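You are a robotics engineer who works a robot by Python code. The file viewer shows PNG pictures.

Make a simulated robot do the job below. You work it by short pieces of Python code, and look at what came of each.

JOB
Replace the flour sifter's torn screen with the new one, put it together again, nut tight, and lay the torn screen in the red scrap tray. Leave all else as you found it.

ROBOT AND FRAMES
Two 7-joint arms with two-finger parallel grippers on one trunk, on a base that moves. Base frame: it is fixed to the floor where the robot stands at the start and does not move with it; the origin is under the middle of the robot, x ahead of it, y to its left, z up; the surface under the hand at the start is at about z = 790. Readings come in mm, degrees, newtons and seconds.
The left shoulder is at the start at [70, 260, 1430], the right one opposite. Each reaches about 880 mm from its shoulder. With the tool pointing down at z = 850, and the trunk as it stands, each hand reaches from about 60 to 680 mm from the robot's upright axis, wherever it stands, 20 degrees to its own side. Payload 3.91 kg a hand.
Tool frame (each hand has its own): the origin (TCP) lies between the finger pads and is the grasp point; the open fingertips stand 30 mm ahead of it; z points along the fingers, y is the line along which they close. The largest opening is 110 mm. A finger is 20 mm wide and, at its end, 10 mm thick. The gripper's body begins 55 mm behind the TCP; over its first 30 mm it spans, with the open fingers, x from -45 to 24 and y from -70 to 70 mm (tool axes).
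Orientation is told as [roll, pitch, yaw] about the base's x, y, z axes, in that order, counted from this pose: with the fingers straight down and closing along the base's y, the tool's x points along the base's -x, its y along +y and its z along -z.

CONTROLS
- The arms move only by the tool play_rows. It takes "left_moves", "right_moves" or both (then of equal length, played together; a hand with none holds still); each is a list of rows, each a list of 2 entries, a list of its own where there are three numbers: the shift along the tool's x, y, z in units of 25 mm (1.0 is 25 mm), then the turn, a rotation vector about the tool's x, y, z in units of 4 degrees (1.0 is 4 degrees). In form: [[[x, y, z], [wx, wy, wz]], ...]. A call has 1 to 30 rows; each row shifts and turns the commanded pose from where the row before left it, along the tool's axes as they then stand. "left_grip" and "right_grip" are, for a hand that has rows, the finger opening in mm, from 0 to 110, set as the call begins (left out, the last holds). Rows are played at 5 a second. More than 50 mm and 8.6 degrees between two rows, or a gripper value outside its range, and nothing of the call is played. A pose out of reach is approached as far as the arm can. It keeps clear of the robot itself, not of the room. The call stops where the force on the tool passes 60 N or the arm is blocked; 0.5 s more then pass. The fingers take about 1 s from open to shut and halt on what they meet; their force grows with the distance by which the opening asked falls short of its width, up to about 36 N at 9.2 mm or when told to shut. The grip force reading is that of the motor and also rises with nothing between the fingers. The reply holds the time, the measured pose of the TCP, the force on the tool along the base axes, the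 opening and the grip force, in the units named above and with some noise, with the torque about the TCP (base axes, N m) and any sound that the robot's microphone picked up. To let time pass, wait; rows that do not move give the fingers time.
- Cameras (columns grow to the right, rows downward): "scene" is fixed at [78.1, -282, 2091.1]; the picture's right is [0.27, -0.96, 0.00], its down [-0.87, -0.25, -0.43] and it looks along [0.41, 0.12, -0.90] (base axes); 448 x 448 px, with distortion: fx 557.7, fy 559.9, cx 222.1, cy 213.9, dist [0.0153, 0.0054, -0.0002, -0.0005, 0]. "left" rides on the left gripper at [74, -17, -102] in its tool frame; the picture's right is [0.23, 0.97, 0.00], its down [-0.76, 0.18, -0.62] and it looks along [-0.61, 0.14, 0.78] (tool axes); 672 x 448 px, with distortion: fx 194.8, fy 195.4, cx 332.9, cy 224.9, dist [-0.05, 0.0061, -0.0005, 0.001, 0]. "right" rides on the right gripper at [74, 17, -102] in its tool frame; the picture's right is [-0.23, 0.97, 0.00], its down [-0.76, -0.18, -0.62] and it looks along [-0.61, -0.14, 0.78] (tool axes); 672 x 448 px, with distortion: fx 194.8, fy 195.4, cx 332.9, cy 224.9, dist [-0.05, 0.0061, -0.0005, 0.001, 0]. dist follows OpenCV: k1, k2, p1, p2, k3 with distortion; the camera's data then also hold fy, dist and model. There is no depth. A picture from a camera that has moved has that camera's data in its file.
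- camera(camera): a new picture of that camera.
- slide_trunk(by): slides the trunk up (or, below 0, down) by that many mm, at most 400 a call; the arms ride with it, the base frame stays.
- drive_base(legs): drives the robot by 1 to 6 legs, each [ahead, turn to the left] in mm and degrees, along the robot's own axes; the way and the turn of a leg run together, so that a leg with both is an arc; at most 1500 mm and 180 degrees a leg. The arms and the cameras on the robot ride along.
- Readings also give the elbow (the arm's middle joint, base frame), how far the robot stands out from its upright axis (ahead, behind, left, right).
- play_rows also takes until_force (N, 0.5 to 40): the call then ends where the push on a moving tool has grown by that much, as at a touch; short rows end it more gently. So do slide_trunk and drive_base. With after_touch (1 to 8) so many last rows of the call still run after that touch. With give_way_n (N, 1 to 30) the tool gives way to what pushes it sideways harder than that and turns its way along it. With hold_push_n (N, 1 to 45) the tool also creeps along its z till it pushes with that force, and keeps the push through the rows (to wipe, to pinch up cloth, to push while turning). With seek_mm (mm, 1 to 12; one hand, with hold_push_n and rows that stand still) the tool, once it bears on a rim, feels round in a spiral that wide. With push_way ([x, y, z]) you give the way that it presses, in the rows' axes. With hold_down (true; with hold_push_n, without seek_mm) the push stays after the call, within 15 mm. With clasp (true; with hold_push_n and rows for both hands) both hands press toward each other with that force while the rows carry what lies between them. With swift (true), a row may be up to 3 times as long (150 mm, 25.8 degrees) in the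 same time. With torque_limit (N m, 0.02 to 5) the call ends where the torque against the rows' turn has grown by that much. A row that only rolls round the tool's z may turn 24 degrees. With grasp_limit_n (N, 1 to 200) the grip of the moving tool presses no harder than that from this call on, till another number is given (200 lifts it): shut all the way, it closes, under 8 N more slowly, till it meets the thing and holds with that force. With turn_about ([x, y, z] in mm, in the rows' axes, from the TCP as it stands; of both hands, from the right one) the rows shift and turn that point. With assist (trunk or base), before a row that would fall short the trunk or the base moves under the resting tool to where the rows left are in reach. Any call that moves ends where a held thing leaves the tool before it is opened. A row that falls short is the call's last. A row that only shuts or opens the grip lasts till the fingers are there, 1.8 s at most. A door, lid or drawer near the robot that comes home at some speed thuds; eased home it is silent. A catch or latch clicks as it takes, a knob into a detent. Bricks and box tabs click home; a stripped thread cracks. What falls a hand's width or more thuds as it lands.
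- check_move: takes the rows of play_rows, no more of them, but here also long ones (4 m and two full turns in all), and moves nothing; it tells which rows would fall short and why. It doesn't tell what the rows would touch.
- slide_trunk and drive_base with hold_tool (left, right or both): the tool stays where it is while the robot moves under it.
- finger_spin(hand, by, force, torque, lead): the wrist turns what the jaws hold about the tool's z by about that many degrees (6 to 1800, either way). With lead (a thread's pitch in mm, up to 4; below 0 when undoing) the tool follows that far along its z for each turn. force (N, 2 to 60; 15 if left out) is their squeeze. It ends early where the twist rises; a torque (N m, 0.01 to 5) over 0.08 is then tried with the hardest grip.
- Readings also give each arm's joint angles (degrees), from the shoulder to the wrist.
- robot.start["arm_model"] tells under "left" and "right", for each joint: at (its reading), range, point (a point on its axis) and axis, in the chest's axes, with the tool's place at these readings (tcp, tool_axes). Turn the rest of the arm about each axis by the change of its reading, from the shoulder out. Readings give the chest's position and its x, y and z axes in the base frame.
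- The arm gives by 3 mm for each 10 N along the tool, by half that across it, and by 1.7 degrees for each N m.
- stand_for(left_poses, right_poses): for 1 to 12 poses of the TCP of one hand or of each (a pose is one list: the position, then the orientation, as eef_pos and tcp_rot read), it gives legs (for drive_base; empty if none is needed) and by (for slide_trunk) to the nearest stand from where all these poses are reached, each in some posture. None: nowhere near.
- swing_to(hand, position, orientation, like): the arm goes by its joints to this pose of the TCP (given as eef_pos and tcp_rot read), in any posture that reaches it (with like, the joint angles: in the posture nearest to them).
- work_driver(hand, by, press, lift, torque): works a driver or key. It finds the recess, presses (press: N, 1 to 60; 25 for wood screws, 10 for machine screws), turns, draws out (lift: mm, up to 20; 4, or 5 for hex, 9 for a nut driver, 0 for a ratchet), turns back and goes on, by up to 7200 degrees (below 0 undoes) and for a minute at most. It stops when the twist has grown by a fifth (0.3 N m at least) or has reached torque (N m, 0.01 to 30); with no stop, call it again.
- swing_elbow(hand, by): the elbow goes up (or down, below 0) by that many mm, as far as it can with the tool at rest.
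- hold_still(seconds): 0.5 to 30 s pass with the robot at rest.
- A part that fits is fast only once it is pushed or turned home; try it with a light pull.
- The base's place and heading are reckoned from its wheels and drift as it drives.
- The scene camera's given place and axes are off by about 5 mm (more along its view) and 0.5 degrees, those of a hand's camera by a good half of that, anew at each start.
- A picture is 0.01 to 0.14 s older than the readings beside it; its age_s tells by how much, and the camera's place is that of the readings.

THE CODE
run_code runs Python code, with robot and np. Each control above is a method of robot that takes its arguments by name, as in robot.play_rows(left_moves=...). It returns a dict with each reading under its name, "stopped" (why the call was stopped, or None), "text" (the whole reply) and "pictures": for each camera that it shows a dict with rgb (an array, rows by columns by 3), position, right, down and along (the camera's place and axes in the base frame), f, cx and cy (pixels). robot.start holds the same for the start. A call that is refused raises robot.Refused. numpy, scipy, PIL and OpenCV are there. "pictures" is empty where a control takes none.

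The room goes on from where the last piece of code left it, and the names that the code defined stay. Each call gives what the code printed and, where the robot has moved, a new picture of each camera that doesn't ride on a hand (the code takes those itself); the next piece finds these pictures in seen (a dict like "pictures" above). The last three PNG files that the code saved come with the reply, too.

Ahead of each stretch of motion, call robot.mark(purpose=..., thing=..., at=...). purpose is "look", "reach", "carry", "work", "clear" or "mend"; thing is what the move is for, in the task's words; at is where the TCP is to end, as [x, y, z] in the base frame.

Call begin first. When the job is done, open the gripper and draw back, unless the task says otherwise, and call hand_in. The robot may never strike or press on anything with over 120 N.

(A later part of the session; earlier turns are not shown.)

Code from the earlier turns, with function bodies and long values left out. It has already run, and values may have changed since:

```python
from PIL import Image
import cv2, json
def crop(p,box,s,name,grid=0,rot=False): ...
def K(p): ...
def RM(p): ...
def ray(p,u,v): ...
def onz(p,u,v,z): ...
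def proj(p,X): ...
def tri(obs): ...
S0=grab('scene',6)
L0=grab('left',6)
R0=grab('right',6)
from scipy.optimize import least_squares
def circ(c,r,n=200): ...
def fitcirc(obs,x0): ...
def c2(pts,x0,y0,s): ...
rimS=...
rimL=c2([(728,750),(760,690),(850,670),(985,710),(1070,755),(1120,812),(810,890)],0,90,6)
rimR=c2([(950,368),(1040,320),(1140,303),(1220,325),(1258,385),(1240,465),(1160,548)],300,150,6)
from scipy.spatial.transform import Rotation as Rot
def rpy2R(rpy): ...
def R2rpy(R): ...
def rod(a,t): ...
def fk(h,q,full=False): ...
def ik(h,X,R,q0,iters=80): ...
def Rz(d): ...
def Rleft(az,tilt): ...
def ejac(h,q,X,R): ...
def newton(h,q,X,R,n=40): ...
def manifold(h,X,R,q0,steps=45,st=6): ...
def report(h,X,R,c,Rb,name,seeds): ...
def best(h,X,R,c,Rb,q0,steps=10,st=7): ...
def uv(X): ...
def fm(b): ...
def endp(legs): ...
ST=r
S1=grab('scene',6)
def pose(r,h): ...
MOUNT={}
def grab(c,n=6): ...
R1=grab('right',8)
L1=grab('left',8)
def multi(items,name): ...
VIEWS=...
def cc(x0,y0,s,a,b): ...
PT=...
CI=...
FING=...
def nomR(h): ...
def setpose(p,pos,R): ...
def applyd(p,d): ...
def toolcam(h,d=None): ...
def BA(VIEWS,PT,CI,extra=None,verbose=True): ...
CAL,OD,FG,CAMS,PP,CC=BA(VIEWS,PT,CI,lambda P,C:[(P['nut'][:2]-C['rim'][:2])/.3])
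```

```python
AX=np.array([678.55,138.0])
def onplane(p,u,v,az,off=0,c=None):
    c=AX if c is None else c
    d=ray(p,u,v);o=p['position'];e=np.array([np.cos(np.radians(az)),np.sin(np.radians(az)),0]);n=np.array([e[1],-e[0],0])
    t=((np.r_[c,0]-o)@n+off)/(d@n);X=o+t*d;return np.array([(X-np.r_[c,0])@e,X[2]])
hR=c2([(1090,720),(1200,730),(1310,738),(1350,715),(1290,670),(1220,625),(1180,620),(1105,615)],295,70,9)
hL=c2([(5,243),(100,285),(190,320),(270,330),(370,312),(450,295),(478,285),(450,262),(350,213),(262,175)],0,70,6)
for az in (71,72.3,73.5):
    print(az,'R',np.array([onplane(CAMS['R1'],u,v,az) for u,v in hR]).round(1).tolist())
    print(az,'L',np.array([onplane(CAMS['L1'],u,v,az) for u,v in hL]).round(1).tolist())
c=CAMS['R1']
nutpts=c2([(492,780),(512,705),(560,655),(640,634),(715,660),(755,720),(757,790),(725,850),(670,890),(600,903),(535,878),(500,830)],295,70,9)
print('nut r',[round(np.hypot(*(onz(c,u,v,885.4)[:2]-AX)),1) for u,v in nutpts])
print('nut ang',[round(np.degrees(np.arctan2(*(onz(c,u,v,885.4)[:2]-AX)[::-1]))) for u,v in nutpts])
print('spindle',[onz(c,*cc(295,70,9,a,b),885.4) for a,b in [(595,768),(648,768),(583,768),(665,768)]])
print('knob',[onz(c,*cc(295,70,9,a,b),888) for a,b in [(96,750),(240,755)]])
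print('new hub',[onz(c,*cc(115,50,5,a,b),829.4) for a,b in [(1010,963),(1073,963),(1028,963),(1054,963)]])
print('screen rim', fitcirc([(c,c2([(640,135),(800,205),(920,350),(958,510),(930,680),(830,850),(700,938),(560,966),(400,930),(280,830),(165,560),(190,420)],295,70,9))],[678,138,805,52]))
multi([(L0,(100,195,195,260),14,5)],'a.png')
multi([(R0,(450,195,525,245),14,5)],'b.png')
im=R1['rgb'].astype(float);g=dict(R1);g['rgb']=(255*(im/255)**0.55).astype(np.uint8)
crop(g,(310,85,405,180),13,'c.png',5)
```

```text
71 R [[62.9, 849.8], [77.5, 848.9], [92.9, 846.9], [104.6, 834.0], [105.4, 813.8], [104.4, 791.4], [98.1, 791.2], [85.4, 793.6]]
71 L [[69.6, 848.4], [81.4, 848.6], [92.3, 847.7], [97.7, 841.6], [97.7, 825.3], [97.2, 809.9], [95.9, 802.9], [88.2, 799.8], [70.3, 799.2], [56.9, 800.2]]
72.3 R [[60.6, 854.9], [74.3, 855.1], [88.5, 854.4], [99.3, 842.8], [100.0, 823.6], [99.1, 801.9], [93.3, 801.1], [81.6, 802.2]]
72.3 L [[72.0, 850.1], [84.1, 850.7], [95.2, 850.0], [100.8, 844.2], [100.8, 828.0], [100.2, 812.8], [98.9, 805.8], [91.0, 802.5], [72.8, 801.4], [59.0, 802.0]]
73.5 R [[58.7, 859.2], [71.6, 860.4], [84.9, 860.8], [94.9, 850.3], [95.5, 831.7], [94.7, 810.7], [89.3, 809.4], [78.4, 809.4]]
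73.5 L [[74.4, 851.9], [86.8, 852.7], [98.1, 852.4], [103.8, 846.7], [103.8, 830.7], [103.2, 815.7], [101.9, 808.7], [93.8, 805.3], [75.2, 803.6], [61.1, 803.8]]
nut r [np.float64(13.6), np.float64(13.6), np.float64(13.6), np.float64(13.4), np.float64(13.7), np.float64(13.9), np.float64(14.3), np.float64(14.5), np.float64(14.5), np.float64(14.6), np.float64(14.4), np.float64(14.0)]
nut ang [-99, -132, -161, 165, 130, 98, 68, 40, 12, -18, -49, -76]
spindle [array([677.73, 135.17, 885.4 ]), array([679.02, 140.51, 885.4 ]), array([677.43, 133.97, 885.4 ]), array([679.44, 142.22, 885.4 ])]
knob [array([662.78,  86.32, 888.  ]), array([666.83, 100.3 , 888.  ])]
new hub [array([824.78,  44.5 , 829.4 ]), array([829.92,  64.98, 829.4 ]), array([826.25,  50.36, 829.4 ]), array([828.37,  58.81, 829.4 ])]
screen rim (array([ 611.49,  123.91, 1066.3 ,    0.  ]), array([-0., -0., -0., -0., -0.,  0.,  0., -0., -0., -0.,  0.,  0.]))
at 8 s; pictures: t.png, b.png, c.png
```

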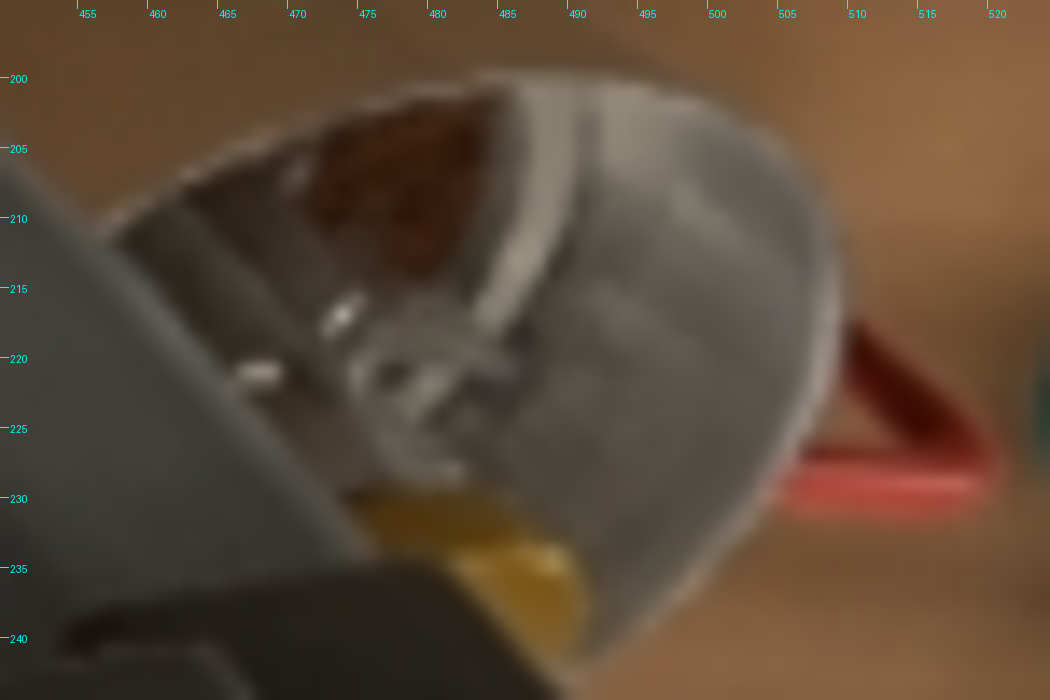

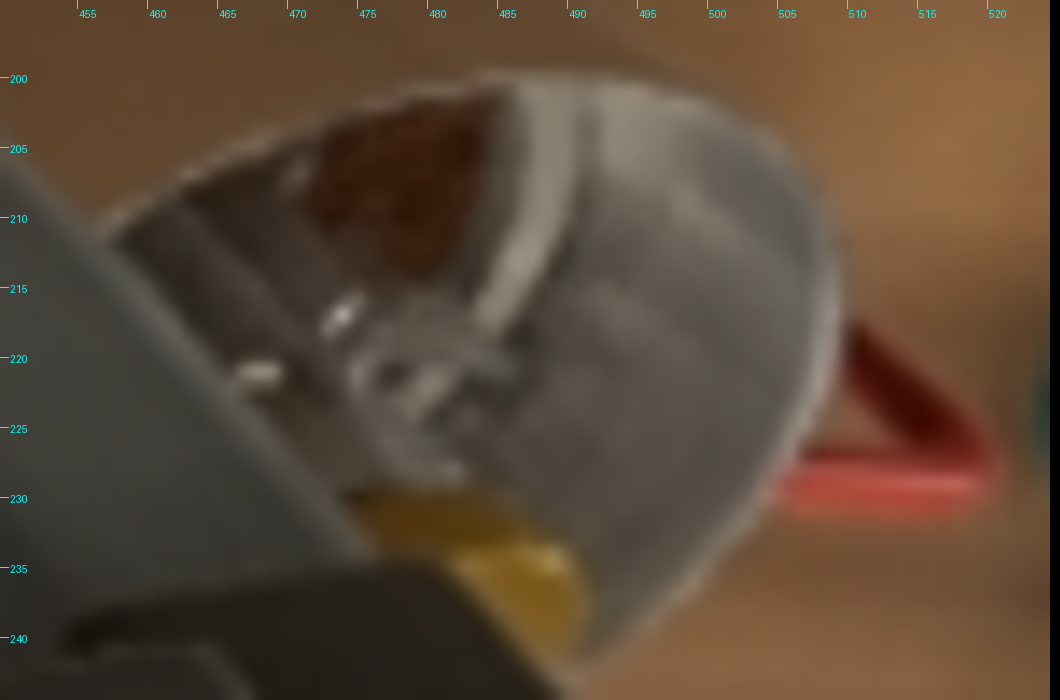

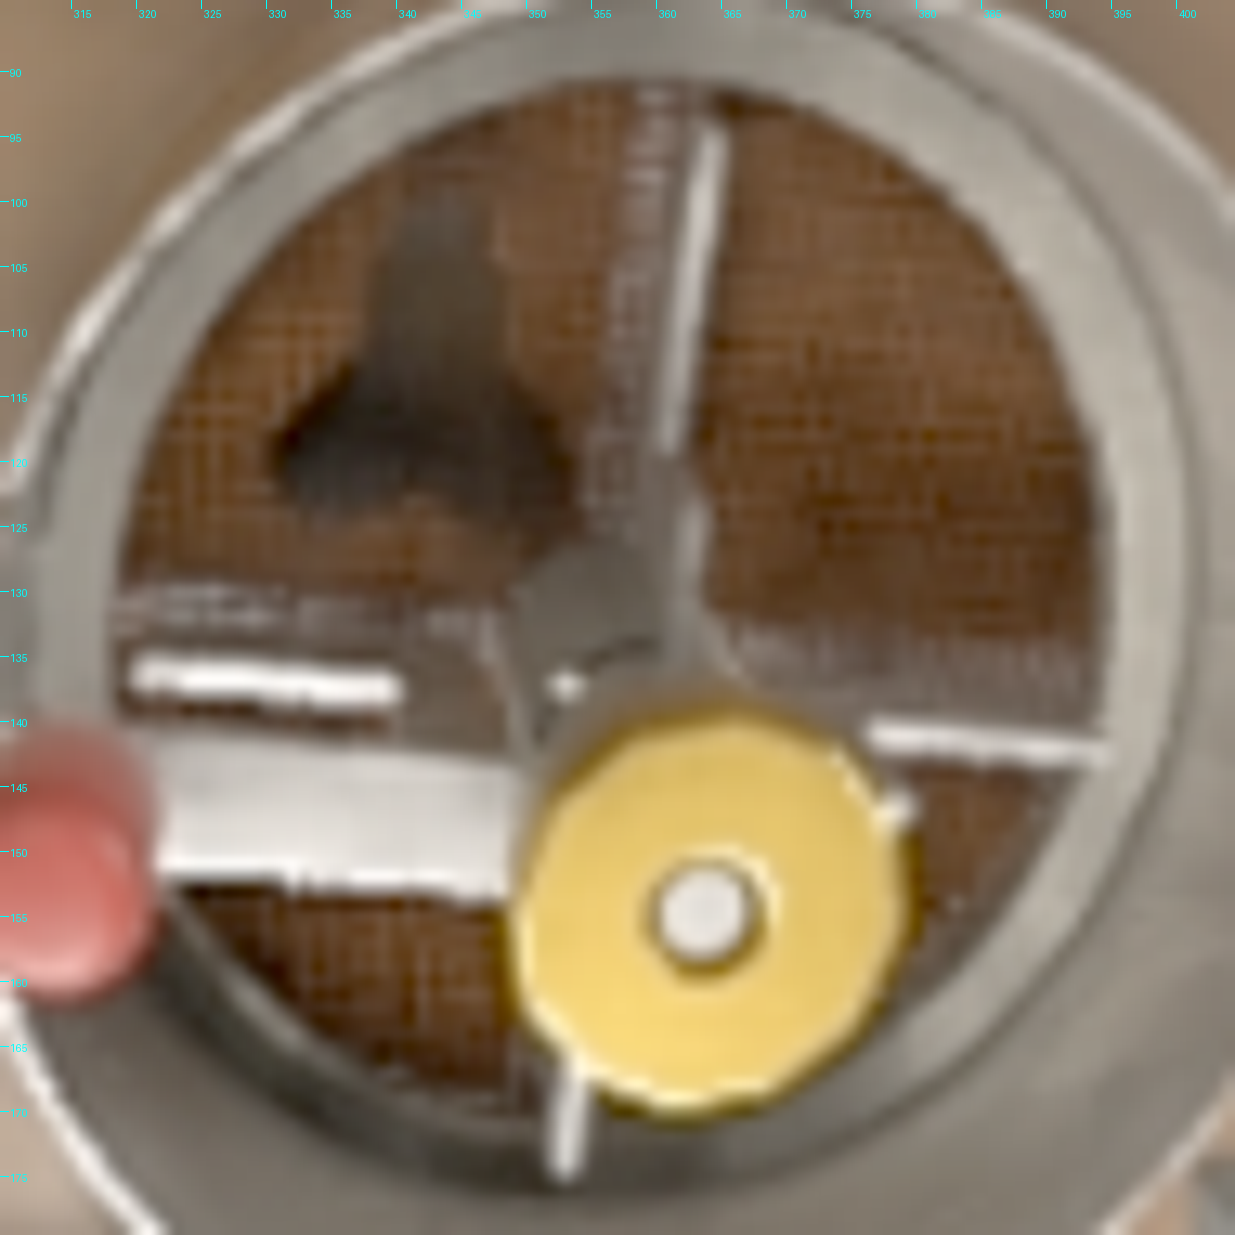

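```python
from PIL import ImageDraw
def over(p,box,s,curves,name,gam=1.0,grid=5):
    g=dict(p);g['rgb']=(255*(p['rgb']/255.)**gam).astype(np.uint8)
    im=crop(g,box,s,'/tmp/t.jpg',grid);d=ImageDraw.Draw(im)
    for X,col in curves:
        q=(proj(p,X)-box[:2]+0.5)*s
        for a,b in q: d.ellipse([a-1,b-1,a+1,b+1],fill=col)
    im.save(name);return im
def seg(a,b,n=30): return np.linspace(np.array(a,float),np.array(b,float),n)
e72=np.array([np.cos(np.radians(72)),np.sin(np.radians(72)),0]);n72=np.array([e72[1],-e72[0],0])
A3=lambda z,r=0,o=0: np.r_[AX,z]+r*e72+o*n72
cv=[(circ(A3(885.4),14,50),'cyan'),(circ(A3(875.4),14,50),'blue'),(circ(A3(890,-46.7),7,30),'cyan'),(circ(A3(870,-46.7),7,30),'blue'),
    (seg(A3(870,-10,5),A3(870,-46,5)),'lime'),(seg(A3(870,-10,-5),A3(870,-46,-5)),'lime'),(circ(A3(860),10,30),'magenta'),(circ(A3(845),10,30),'orange')]
over(CAMS['L0'],(100,195,195,260),14,cv,'a.png',0.7)
over(CAMS['L0'],(100,195,195,260),14,[],'b.png',0.6)
over(CAMS['R1'],(300,110,400,180),13,cv,'c.png',0.6)
```

```text
at 8 s; pictures: a.png, b.png, c.png
```

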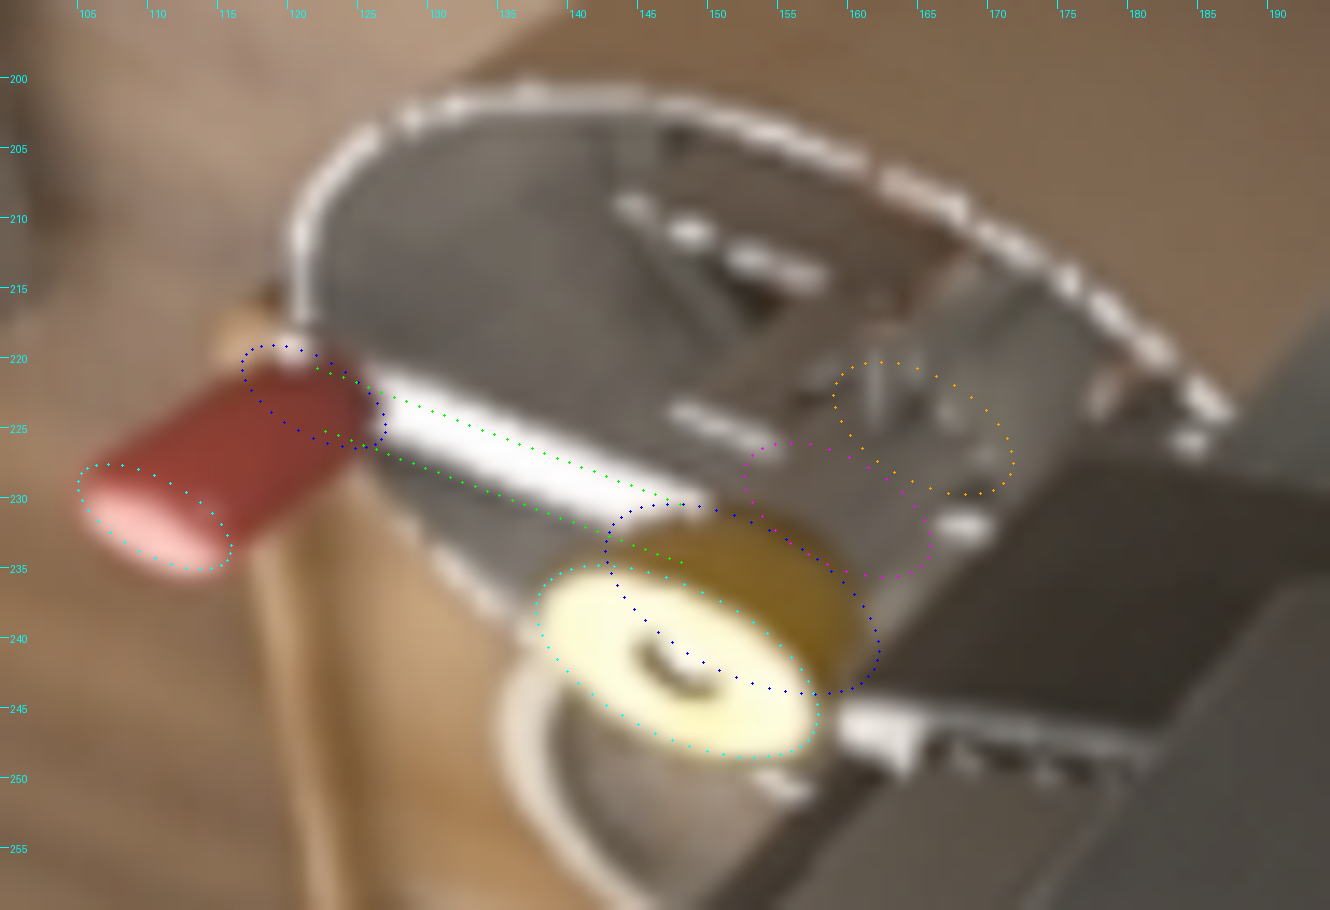

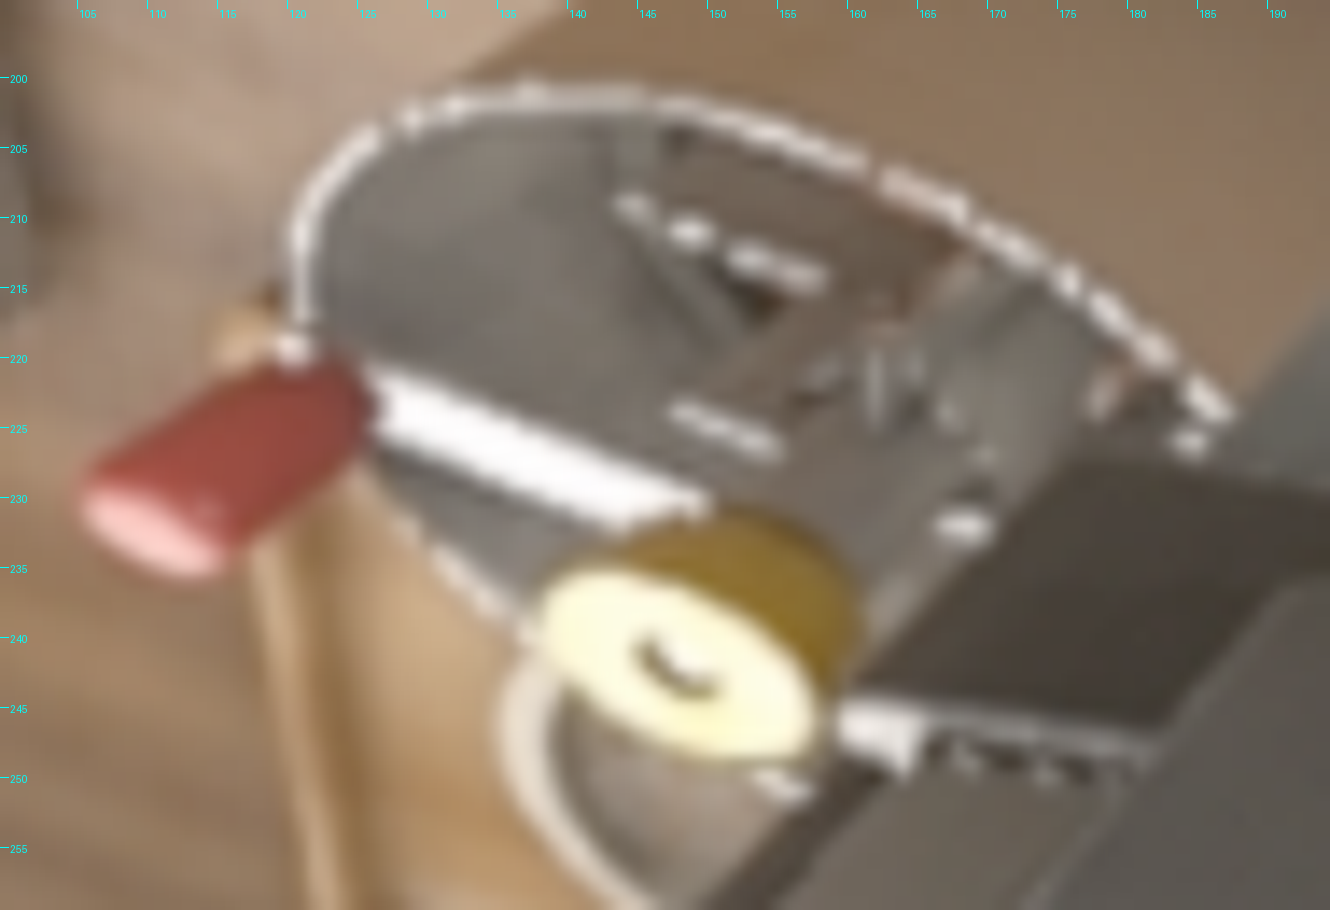

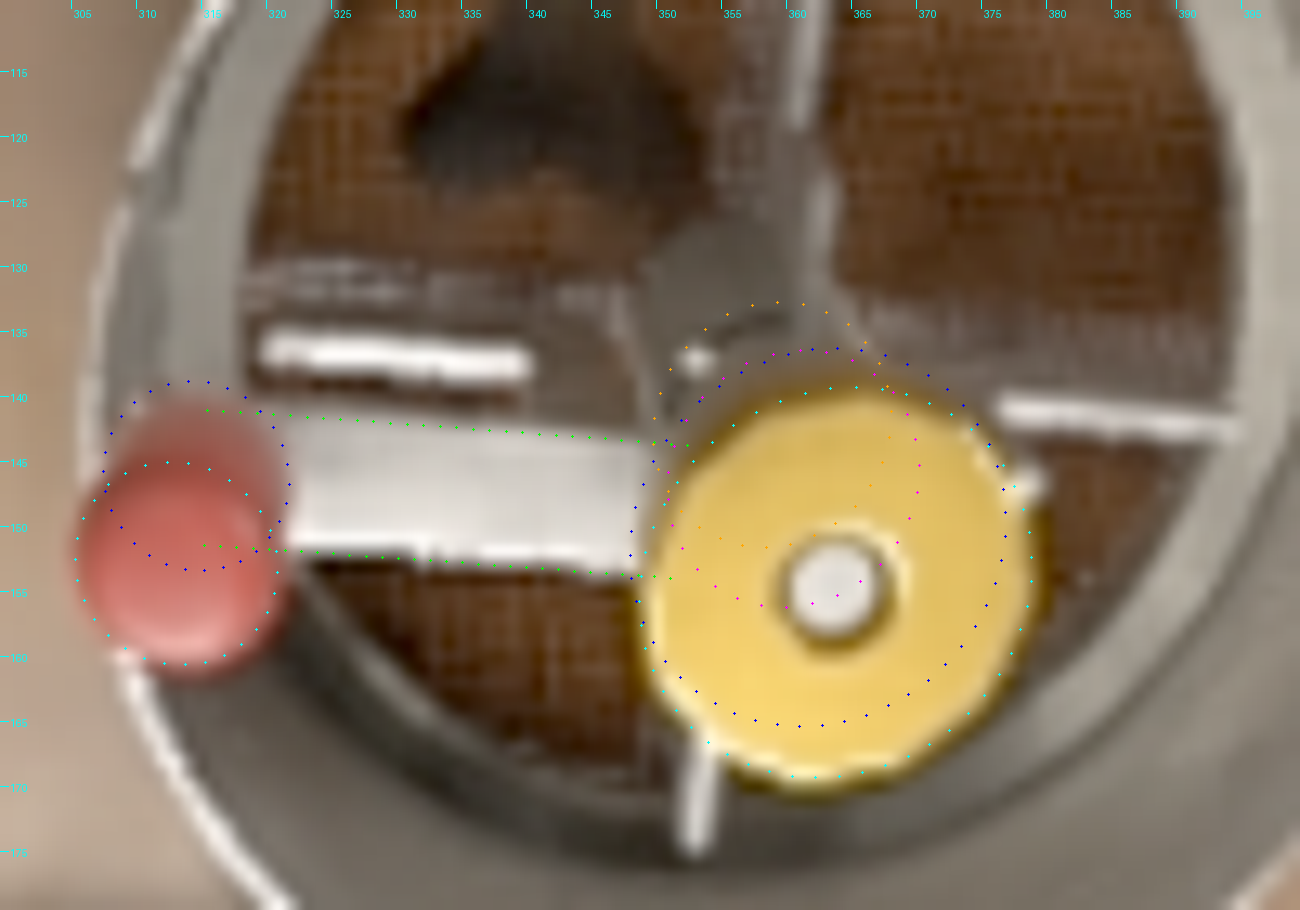

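```python
from scipy.spatial.transform import Slerp
from scipy.interpolate import PchipInterpolator
print(robot.camera(camera='right')['taken'],robot.camera(camera='right')['text'])
def tcp_from_cam(p,h):
    R=RM(p).T@nomR(h); return np.array(p['position'])-R@np.array([74,17 if h=='right' else -17,-102.]),R
for h,p in (('right',R1),('left',L1)):
    X,R=tcp_from_cam(p,h);print(h,X,R2rpy(R),pose(ST,h)[0],ST[h+'_tcp_rot'])
def rows_from(X0,R0,poses):
    rows=[];X,R=np.array(X0,float),R0
    for Xn,Rn in poses:
        rows.append([list(map(float,R.T@(Xn-X)/25)),list(map(float,np.degrees(Rot.from_matrix(R.T@Rn).as_rotvec())/4))]);X,R=Xn,Rn
    return rows
def path(X0,R0,wps,vmax=35,wmax=8,n=None,rspan=(0,1),rend=None,ease=0.25):
    # smooth path through way points; orientation turns evenly over rspan of the way
    pts=np.array([X0]+[np.array(w,float) for w in wps]);d=np.r_[0,np.cumsum(np.maximum(np.linalg.norm(np.diff(pts,axis=0),axis=1),1e-3))]
    f=PchipInterpolator(d/d[-1],pts);rend=R0 if rend is None else rend
    rv=Rot.from_matrix(R0.T@rend).as_rotvec();ang=np.degrees(np.linalg.norm(rv))
    def gen(n):
        t=np.arange(1,n+1)/n;s=(1-ease)*t+ease*(0.5-0.5*np.cos(np.pi*t))
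        return [(f(a),R0@Rot.from_rotvec(rv*np.clip((a-rspan[0])/(rspan[1]-rspan[0]),0,1)).as_matrix()) for a in s]
    if n: return gen(n)
    for n in range(1,200):
        ps=gen(n);rw=np.array(rows_from(X0,R0,ps))
        if np.linalg.norm(rw[:,0],axis=1).max()*25<=vmax and np.linalg.norm(rw[:,1],axis=1).max()*4<=wmax: return ps
CMD={}
for h,p in (('right',R1),('left',L1)):
    CMD[h]=tcp_from_cam(p,h)
RL=rpy2R([0,0,-108])@rod([0,1,0],np.radians(-38));print(RL,R2rpy(RL))
XL=A3(850,96)
XLpre=XL-RL[:,2]*62
print(XL,XLpre)
pl=path(*CMD['left'],[XLpre],rend=RL)
print(len(pl))
rl=rows_from(*CMD['left'],pl)+rows_from(XLpre,RL,path(XLpre,RL,[XL],n=4))
print(robot.check_move(left_moves=rl)['text'])
tc=toolcam('right')
for u,v in [(565,405),(131,415),(495,295),(180,327),(497,292),(175,320)]:
    d=ray(tc,u,v);print([ (tc['position']+d*(x-tc['position'][0])/d[0]).round() for x in (16,24,30)])
```

```text
taken
right [689.3  103.85 963.16] [ 0.02 -0.05 -1.23] [687.6 105.1 963.9] [0.1, 0.1, -0.9]
left [686.29 547.78 955.34] [-0.11 -0.06 -0.64] [684.2 547.3 953. ] [0.0, -0.1, -0.9]
[[ 0.24  0.95 -0.19]
 [ 0.75 -0.31 -0.59]
 [-0.62  0.   -0.79]] [   0.  -38. -108.]
[708.22 229.3  850.  ] [720.01 265.6  898.86]
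16
every row is in reach
[array([ 16.,  55., -98.]), array([ 24.,  50., -99.]), array([ 30.,  46., -99.])]
[array([ 16., -57., -97.]), array([ 24., -48., -98.]), array([ 30., -40., -98.])]
[array([ 16.,  56., -72.]), array([ 24.,  51., -76.]), array([ 30.,  47., -79.])]
[array([ 16., -57., -71.]), array([ 24., -48., -75.]), array([ 30., -40., -78.])]
[array([ 16.,  57., -71.]), array([ 24.,  52., -75.]), array([ 30.,  48., -78.])]
[array([ 16., -62., -67.]), array([ 24., -52., -72.]), array([ 30., -44., -76.])]
at 8 s; pictures: scene
```

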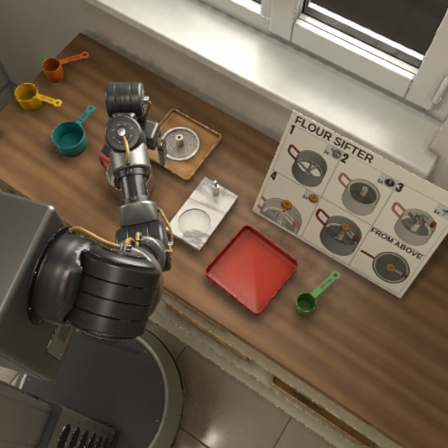

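```python
LOG=[]
def brief(r,hs=('left','right')):
    s=f"t={r['time_s']} stopped={r['stopped']}"
    for h in hs:
        X,R=pose(r,h)
        s+=f"\n {h}: pos {r[h+'_eef_pos']} rot {r[h+'_tcp_rot']} cmd {CMD[h][0].round(1)} {R2rpy(CMD[h][1]).round(1)} F {r[h+'_ft_force']} T {r[h+'_torque']} w {r[h+'_grip_width']} g {r[h+'_grasp_force']} q {r[h+'_joint angles']}"
    s+=f"\n trunk {r['trunk travel left (down, up)']}"
    known=('time_s','left_','right_','trunk travel','robot x','stands out','chest')
    for l in r['text'].split('\n'):
        if not l.startswith(known): s+='\n  > '+l
    print(s)
def play(left=None,right=None,show=True,**kw):
    a={}
    if left is not None and right is not None:
        n=max(len(left),len(right));left=left+[left[-1]]*(n-len(left));right=right+[right[-1]]*(n-len(right))
    for h,ps in (('left',left),('right',right)):
        if ps is not None: a[h+'_moves']=rows_from(*CMD[h],ps)
    r=robot.play_rows(**a,**kw)
    for h,ps in (('left',left),('right',right)):
        if ps is not None:
            if r['stopped'] or 'hold_push_n' in kw or 'give_way_n' in kw: CMD[h]=pose(r,h)
            else: CMD[h]=(np.array(ps[-1][0],float),ps[-1][1])
    LOG.append((r,dict(CMD)))
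    if show: brief(r)
    return r
def look(h,n=4): 
    p=grab(h,n);q=applyd(p,CAL[h]);q['raw']=p;return q
RN=rpy2R([0,0,-3])
robot.mark(purpose='reach',thing="sifter's handle",at=[float(v) for v in XL])
pl=path(*CMD['left'],[XLpre],rend=RL)
prr=path(*CMD['right'],[A3(936)],rend=RN,n=len(pl))
r=play(left=pl,right=prr,left_grip=40,right_grip=42)
L2=look('left');R2=look('right')
for h,p in (('right',R2),('left',L2)):
    X,R=tcp_from_cam(p['raw'],h);print(h,X,R2rpy(R))
hc=[(seg(A3(851,57),A3(851,100)),'cyan'),(seg(A3(851,100),A3(801,100)),'cyan'),(seg(A3(801,57),A3(801,100)),'cyan'),(circ(A3(860.3),55.9,120),'lime'),(circ(A3(885.4),14,50),'blue')]
over(L2,(180,60,500,300),4,hc,'a.png',0.8,20);over(R2,(250,70,480,270),6,hc,'b.png',0.8,10)
```

```text
t=11.2 stopped=None
 left: pos [717.5, 264.4, 897.0] rot [0.2, -38.0, -108.3] cmd [720.  265.6 898.9] [  -0.  -38. -108.] F [-1.2, -0.7, 0.0] T [0.03, -0.04, 0.01] w 40.1 g 0.1 q [67.9, 17.3, -110.5, 57.8, -38.2, 29.5, 29.9]
 right: pos [678.5, 138.5, 936.2] rot [0.0, 0.0, -2.5] cmd [678.6 138.  936. ] [ 0.  0. -3.] F [-1.0, 0.0, 0.0] T [-0.02, -0.02, 0.02] w 41.7 g 0.0 q [23.6, -9.7, -31.9, 80.6, 16.6, -106.3, 18.5]
 trunk [-910.0, 30.0]
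  > left joints allow a turn about the tool's z of: [230.0, -190.0]
  > right joints allow a turn about the tool's z of: [200.0, 0.0]
right [679.04 138.35 936.06] [ 0.01 -0.05 -2.61]
left [716.97 264.15 898.92] [  -0.02  -38.02 -107.97]
at 11 s; pictures: scene, a.png, b.png
```

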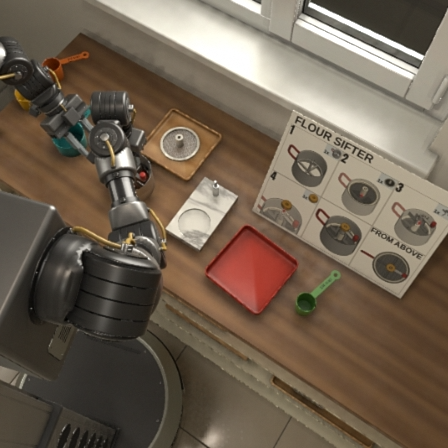

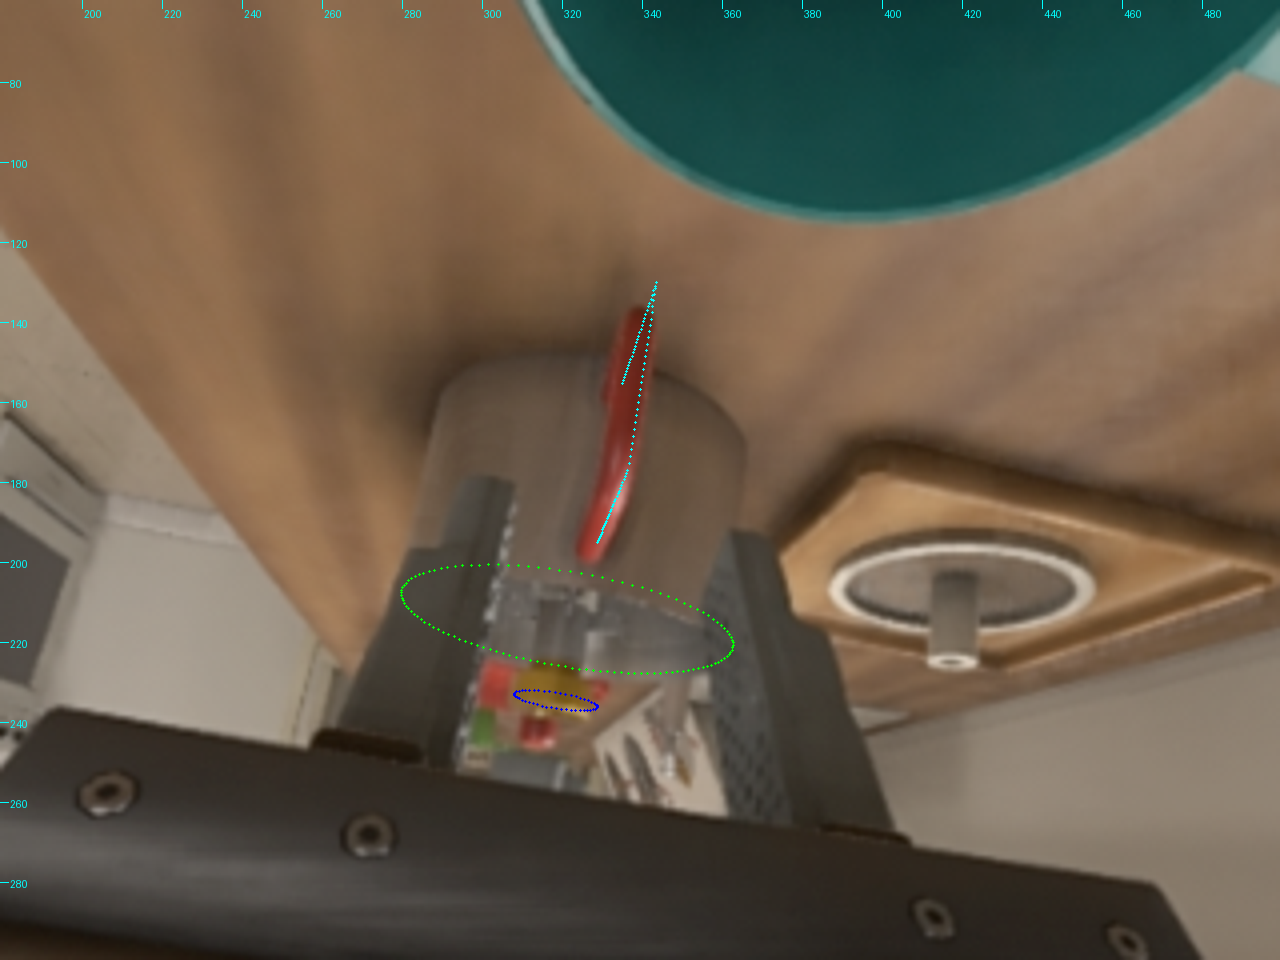

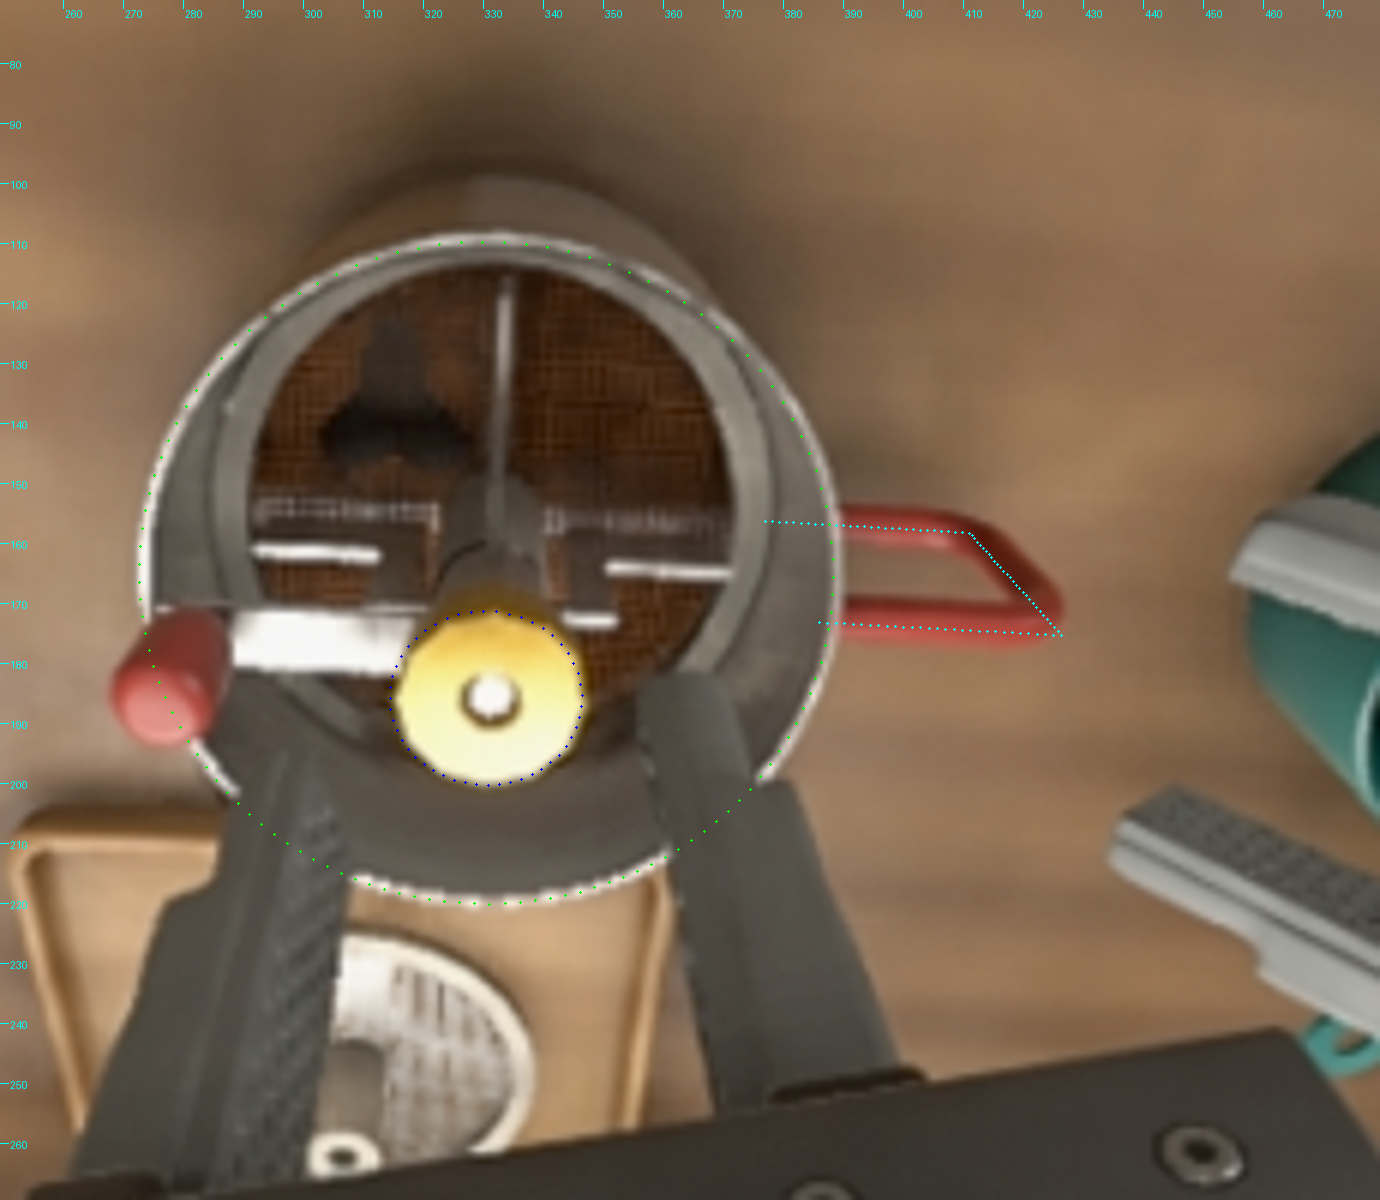

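```python
def chk(h,poses):
    t=robot.check_move(**{h+'_moves':rows_from(*CMD[h],poses)})['text'];return t
for z in (936,907):
    for yaw in (7,27,57,72,87,117,-48,-108):
        ps=[(A3(z),RN)]+path(A3(z),RN,[A3(z)],rend=rpy2R([0,0,yaw]),wmax=20)
        print(z,yaw,chk('right',ps))
crop(R2,(0,0,672,448),2,'a.png',50);crop(L2,(0,0,672,448),2,'b.png',50);crop(grab('scene'),(0,20,240,280),5,'c.png')
```

```text
936 7 every row is in reach
936 27 right hand would fall short: row 2, 3 (row 2: the arm would meet the robot's body; short by 0.0 mm and 8.0 degrees; another posture of the arm reaches the last pose; with assist the robot looks for a place from which the rows are in reach)
936 57 right hand would fall short: row 2, 3, 4, 5 (row 2: the arm would meet the robot's body; short by 0.0 mm and 6.0 degrees; another posture of the arm reaches the last pose; with assist the robot looks for a place from which the rows are in reach)
936 72 right hand would fall short: row 2, 3, 4, 5, 6 (row 2: the arm would meet the robot's body; short by 0.0 mm and 5.0 degrees; another posture of the arm reaches the last pose; with assist the robot looks for a place from which the rows are in reach)
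936 87 right hand would fall short: row 2, 3, 4, 5, 6, 7 (row 2: the arm would meet the robot's body; short by 0.0 mm and 5.0 degrees; another posture of the arm reaches the last pose; with assist the robot looks for a place from which the rows are in reach)
936 117 right hand would fall short: row 2, 3, 4, 5, 6, 7, 8 (row 2: the arm would meet the robot's body; short by 0.0 mm and 7.0 degrees; another posture of the arm reaches the last pose; with assist the robot looks for a place from which the rows are in reach)
936 -48 every row is in reach
936 -108 every row is in reach
907 7 right hand would fall short: row 1, 2 (row 1: the arm would meet the robot's body; short by 9.0 mm and 0.0 degrees; another posture of the arm reaches the last pose; with assist the robot looks for a place from which the rows are in reach)
907 27 right hand would fall short: row 1, 2, 3 (row 1: the arm would meet the robot's body; short by 9.0 mm and 0.0 degrees; another posture of the arm reaches the last pose; with assist the robot looks for a place from which the rows are in reach)
907 57 right hand would fall short: row 1, 2, 3, 4, 5 (row 1: the arm would meet the robot's body; short by 9.0 mm and 0.0 degrees; another posture of the arm reaches the last pose; with assist the robot looks for a place from which the rows are in reach)
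907 72 right hand would fall short: row 1, 2, 3, 4, 5, 6 (row 1: the arm would meet the robot's body; short by 9.0 mm and 0.0 degrees; another posture of the arm reaches the last pose; with assist the robot looks for a place from which the rows are in reach)
907 87 right hand would fall short: row 1, 2, 3, 4, 5, 6, 7 (row 1: the arm would meet the robot's body; short by 9.0 mm and 0.0 degrees; another posture of the arm reaches the last pose; with assist the robot looks for a place from which the rows are in reach)
907 117 right hand would fall short: row 1, 2, 3, 4, 5, 6, 7, 8 (row 1: the arm would meet the robot's body; short by 9.0 mm and 0.0 degrees; another posture of the arm reaches the last pose; with assist the robot looks for a place from which the rows are in reach)
907 -48 right hand would fall short: row 1, 2, 3, 4 (row 1: the arm would meet the robot's body; short by 9.0 mm and 0.0 degrees; the last pose is in reach with the trunk moved by -50.0 mm; with assist the robot looks for a place from which the rows are in reach)
907 -108 right hand would fall short: row 1, 2, 3, 4, 5, 6, 7 (row 1: the arm would meet the robot's body; short by 9.0 mm and 0.0 degrees; another posture of the arm reaches the last pose; with assist the robot looks for a place from which the rows are in reach)
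at 11 s; pictures: scene, a.png, b.png, c.png
```

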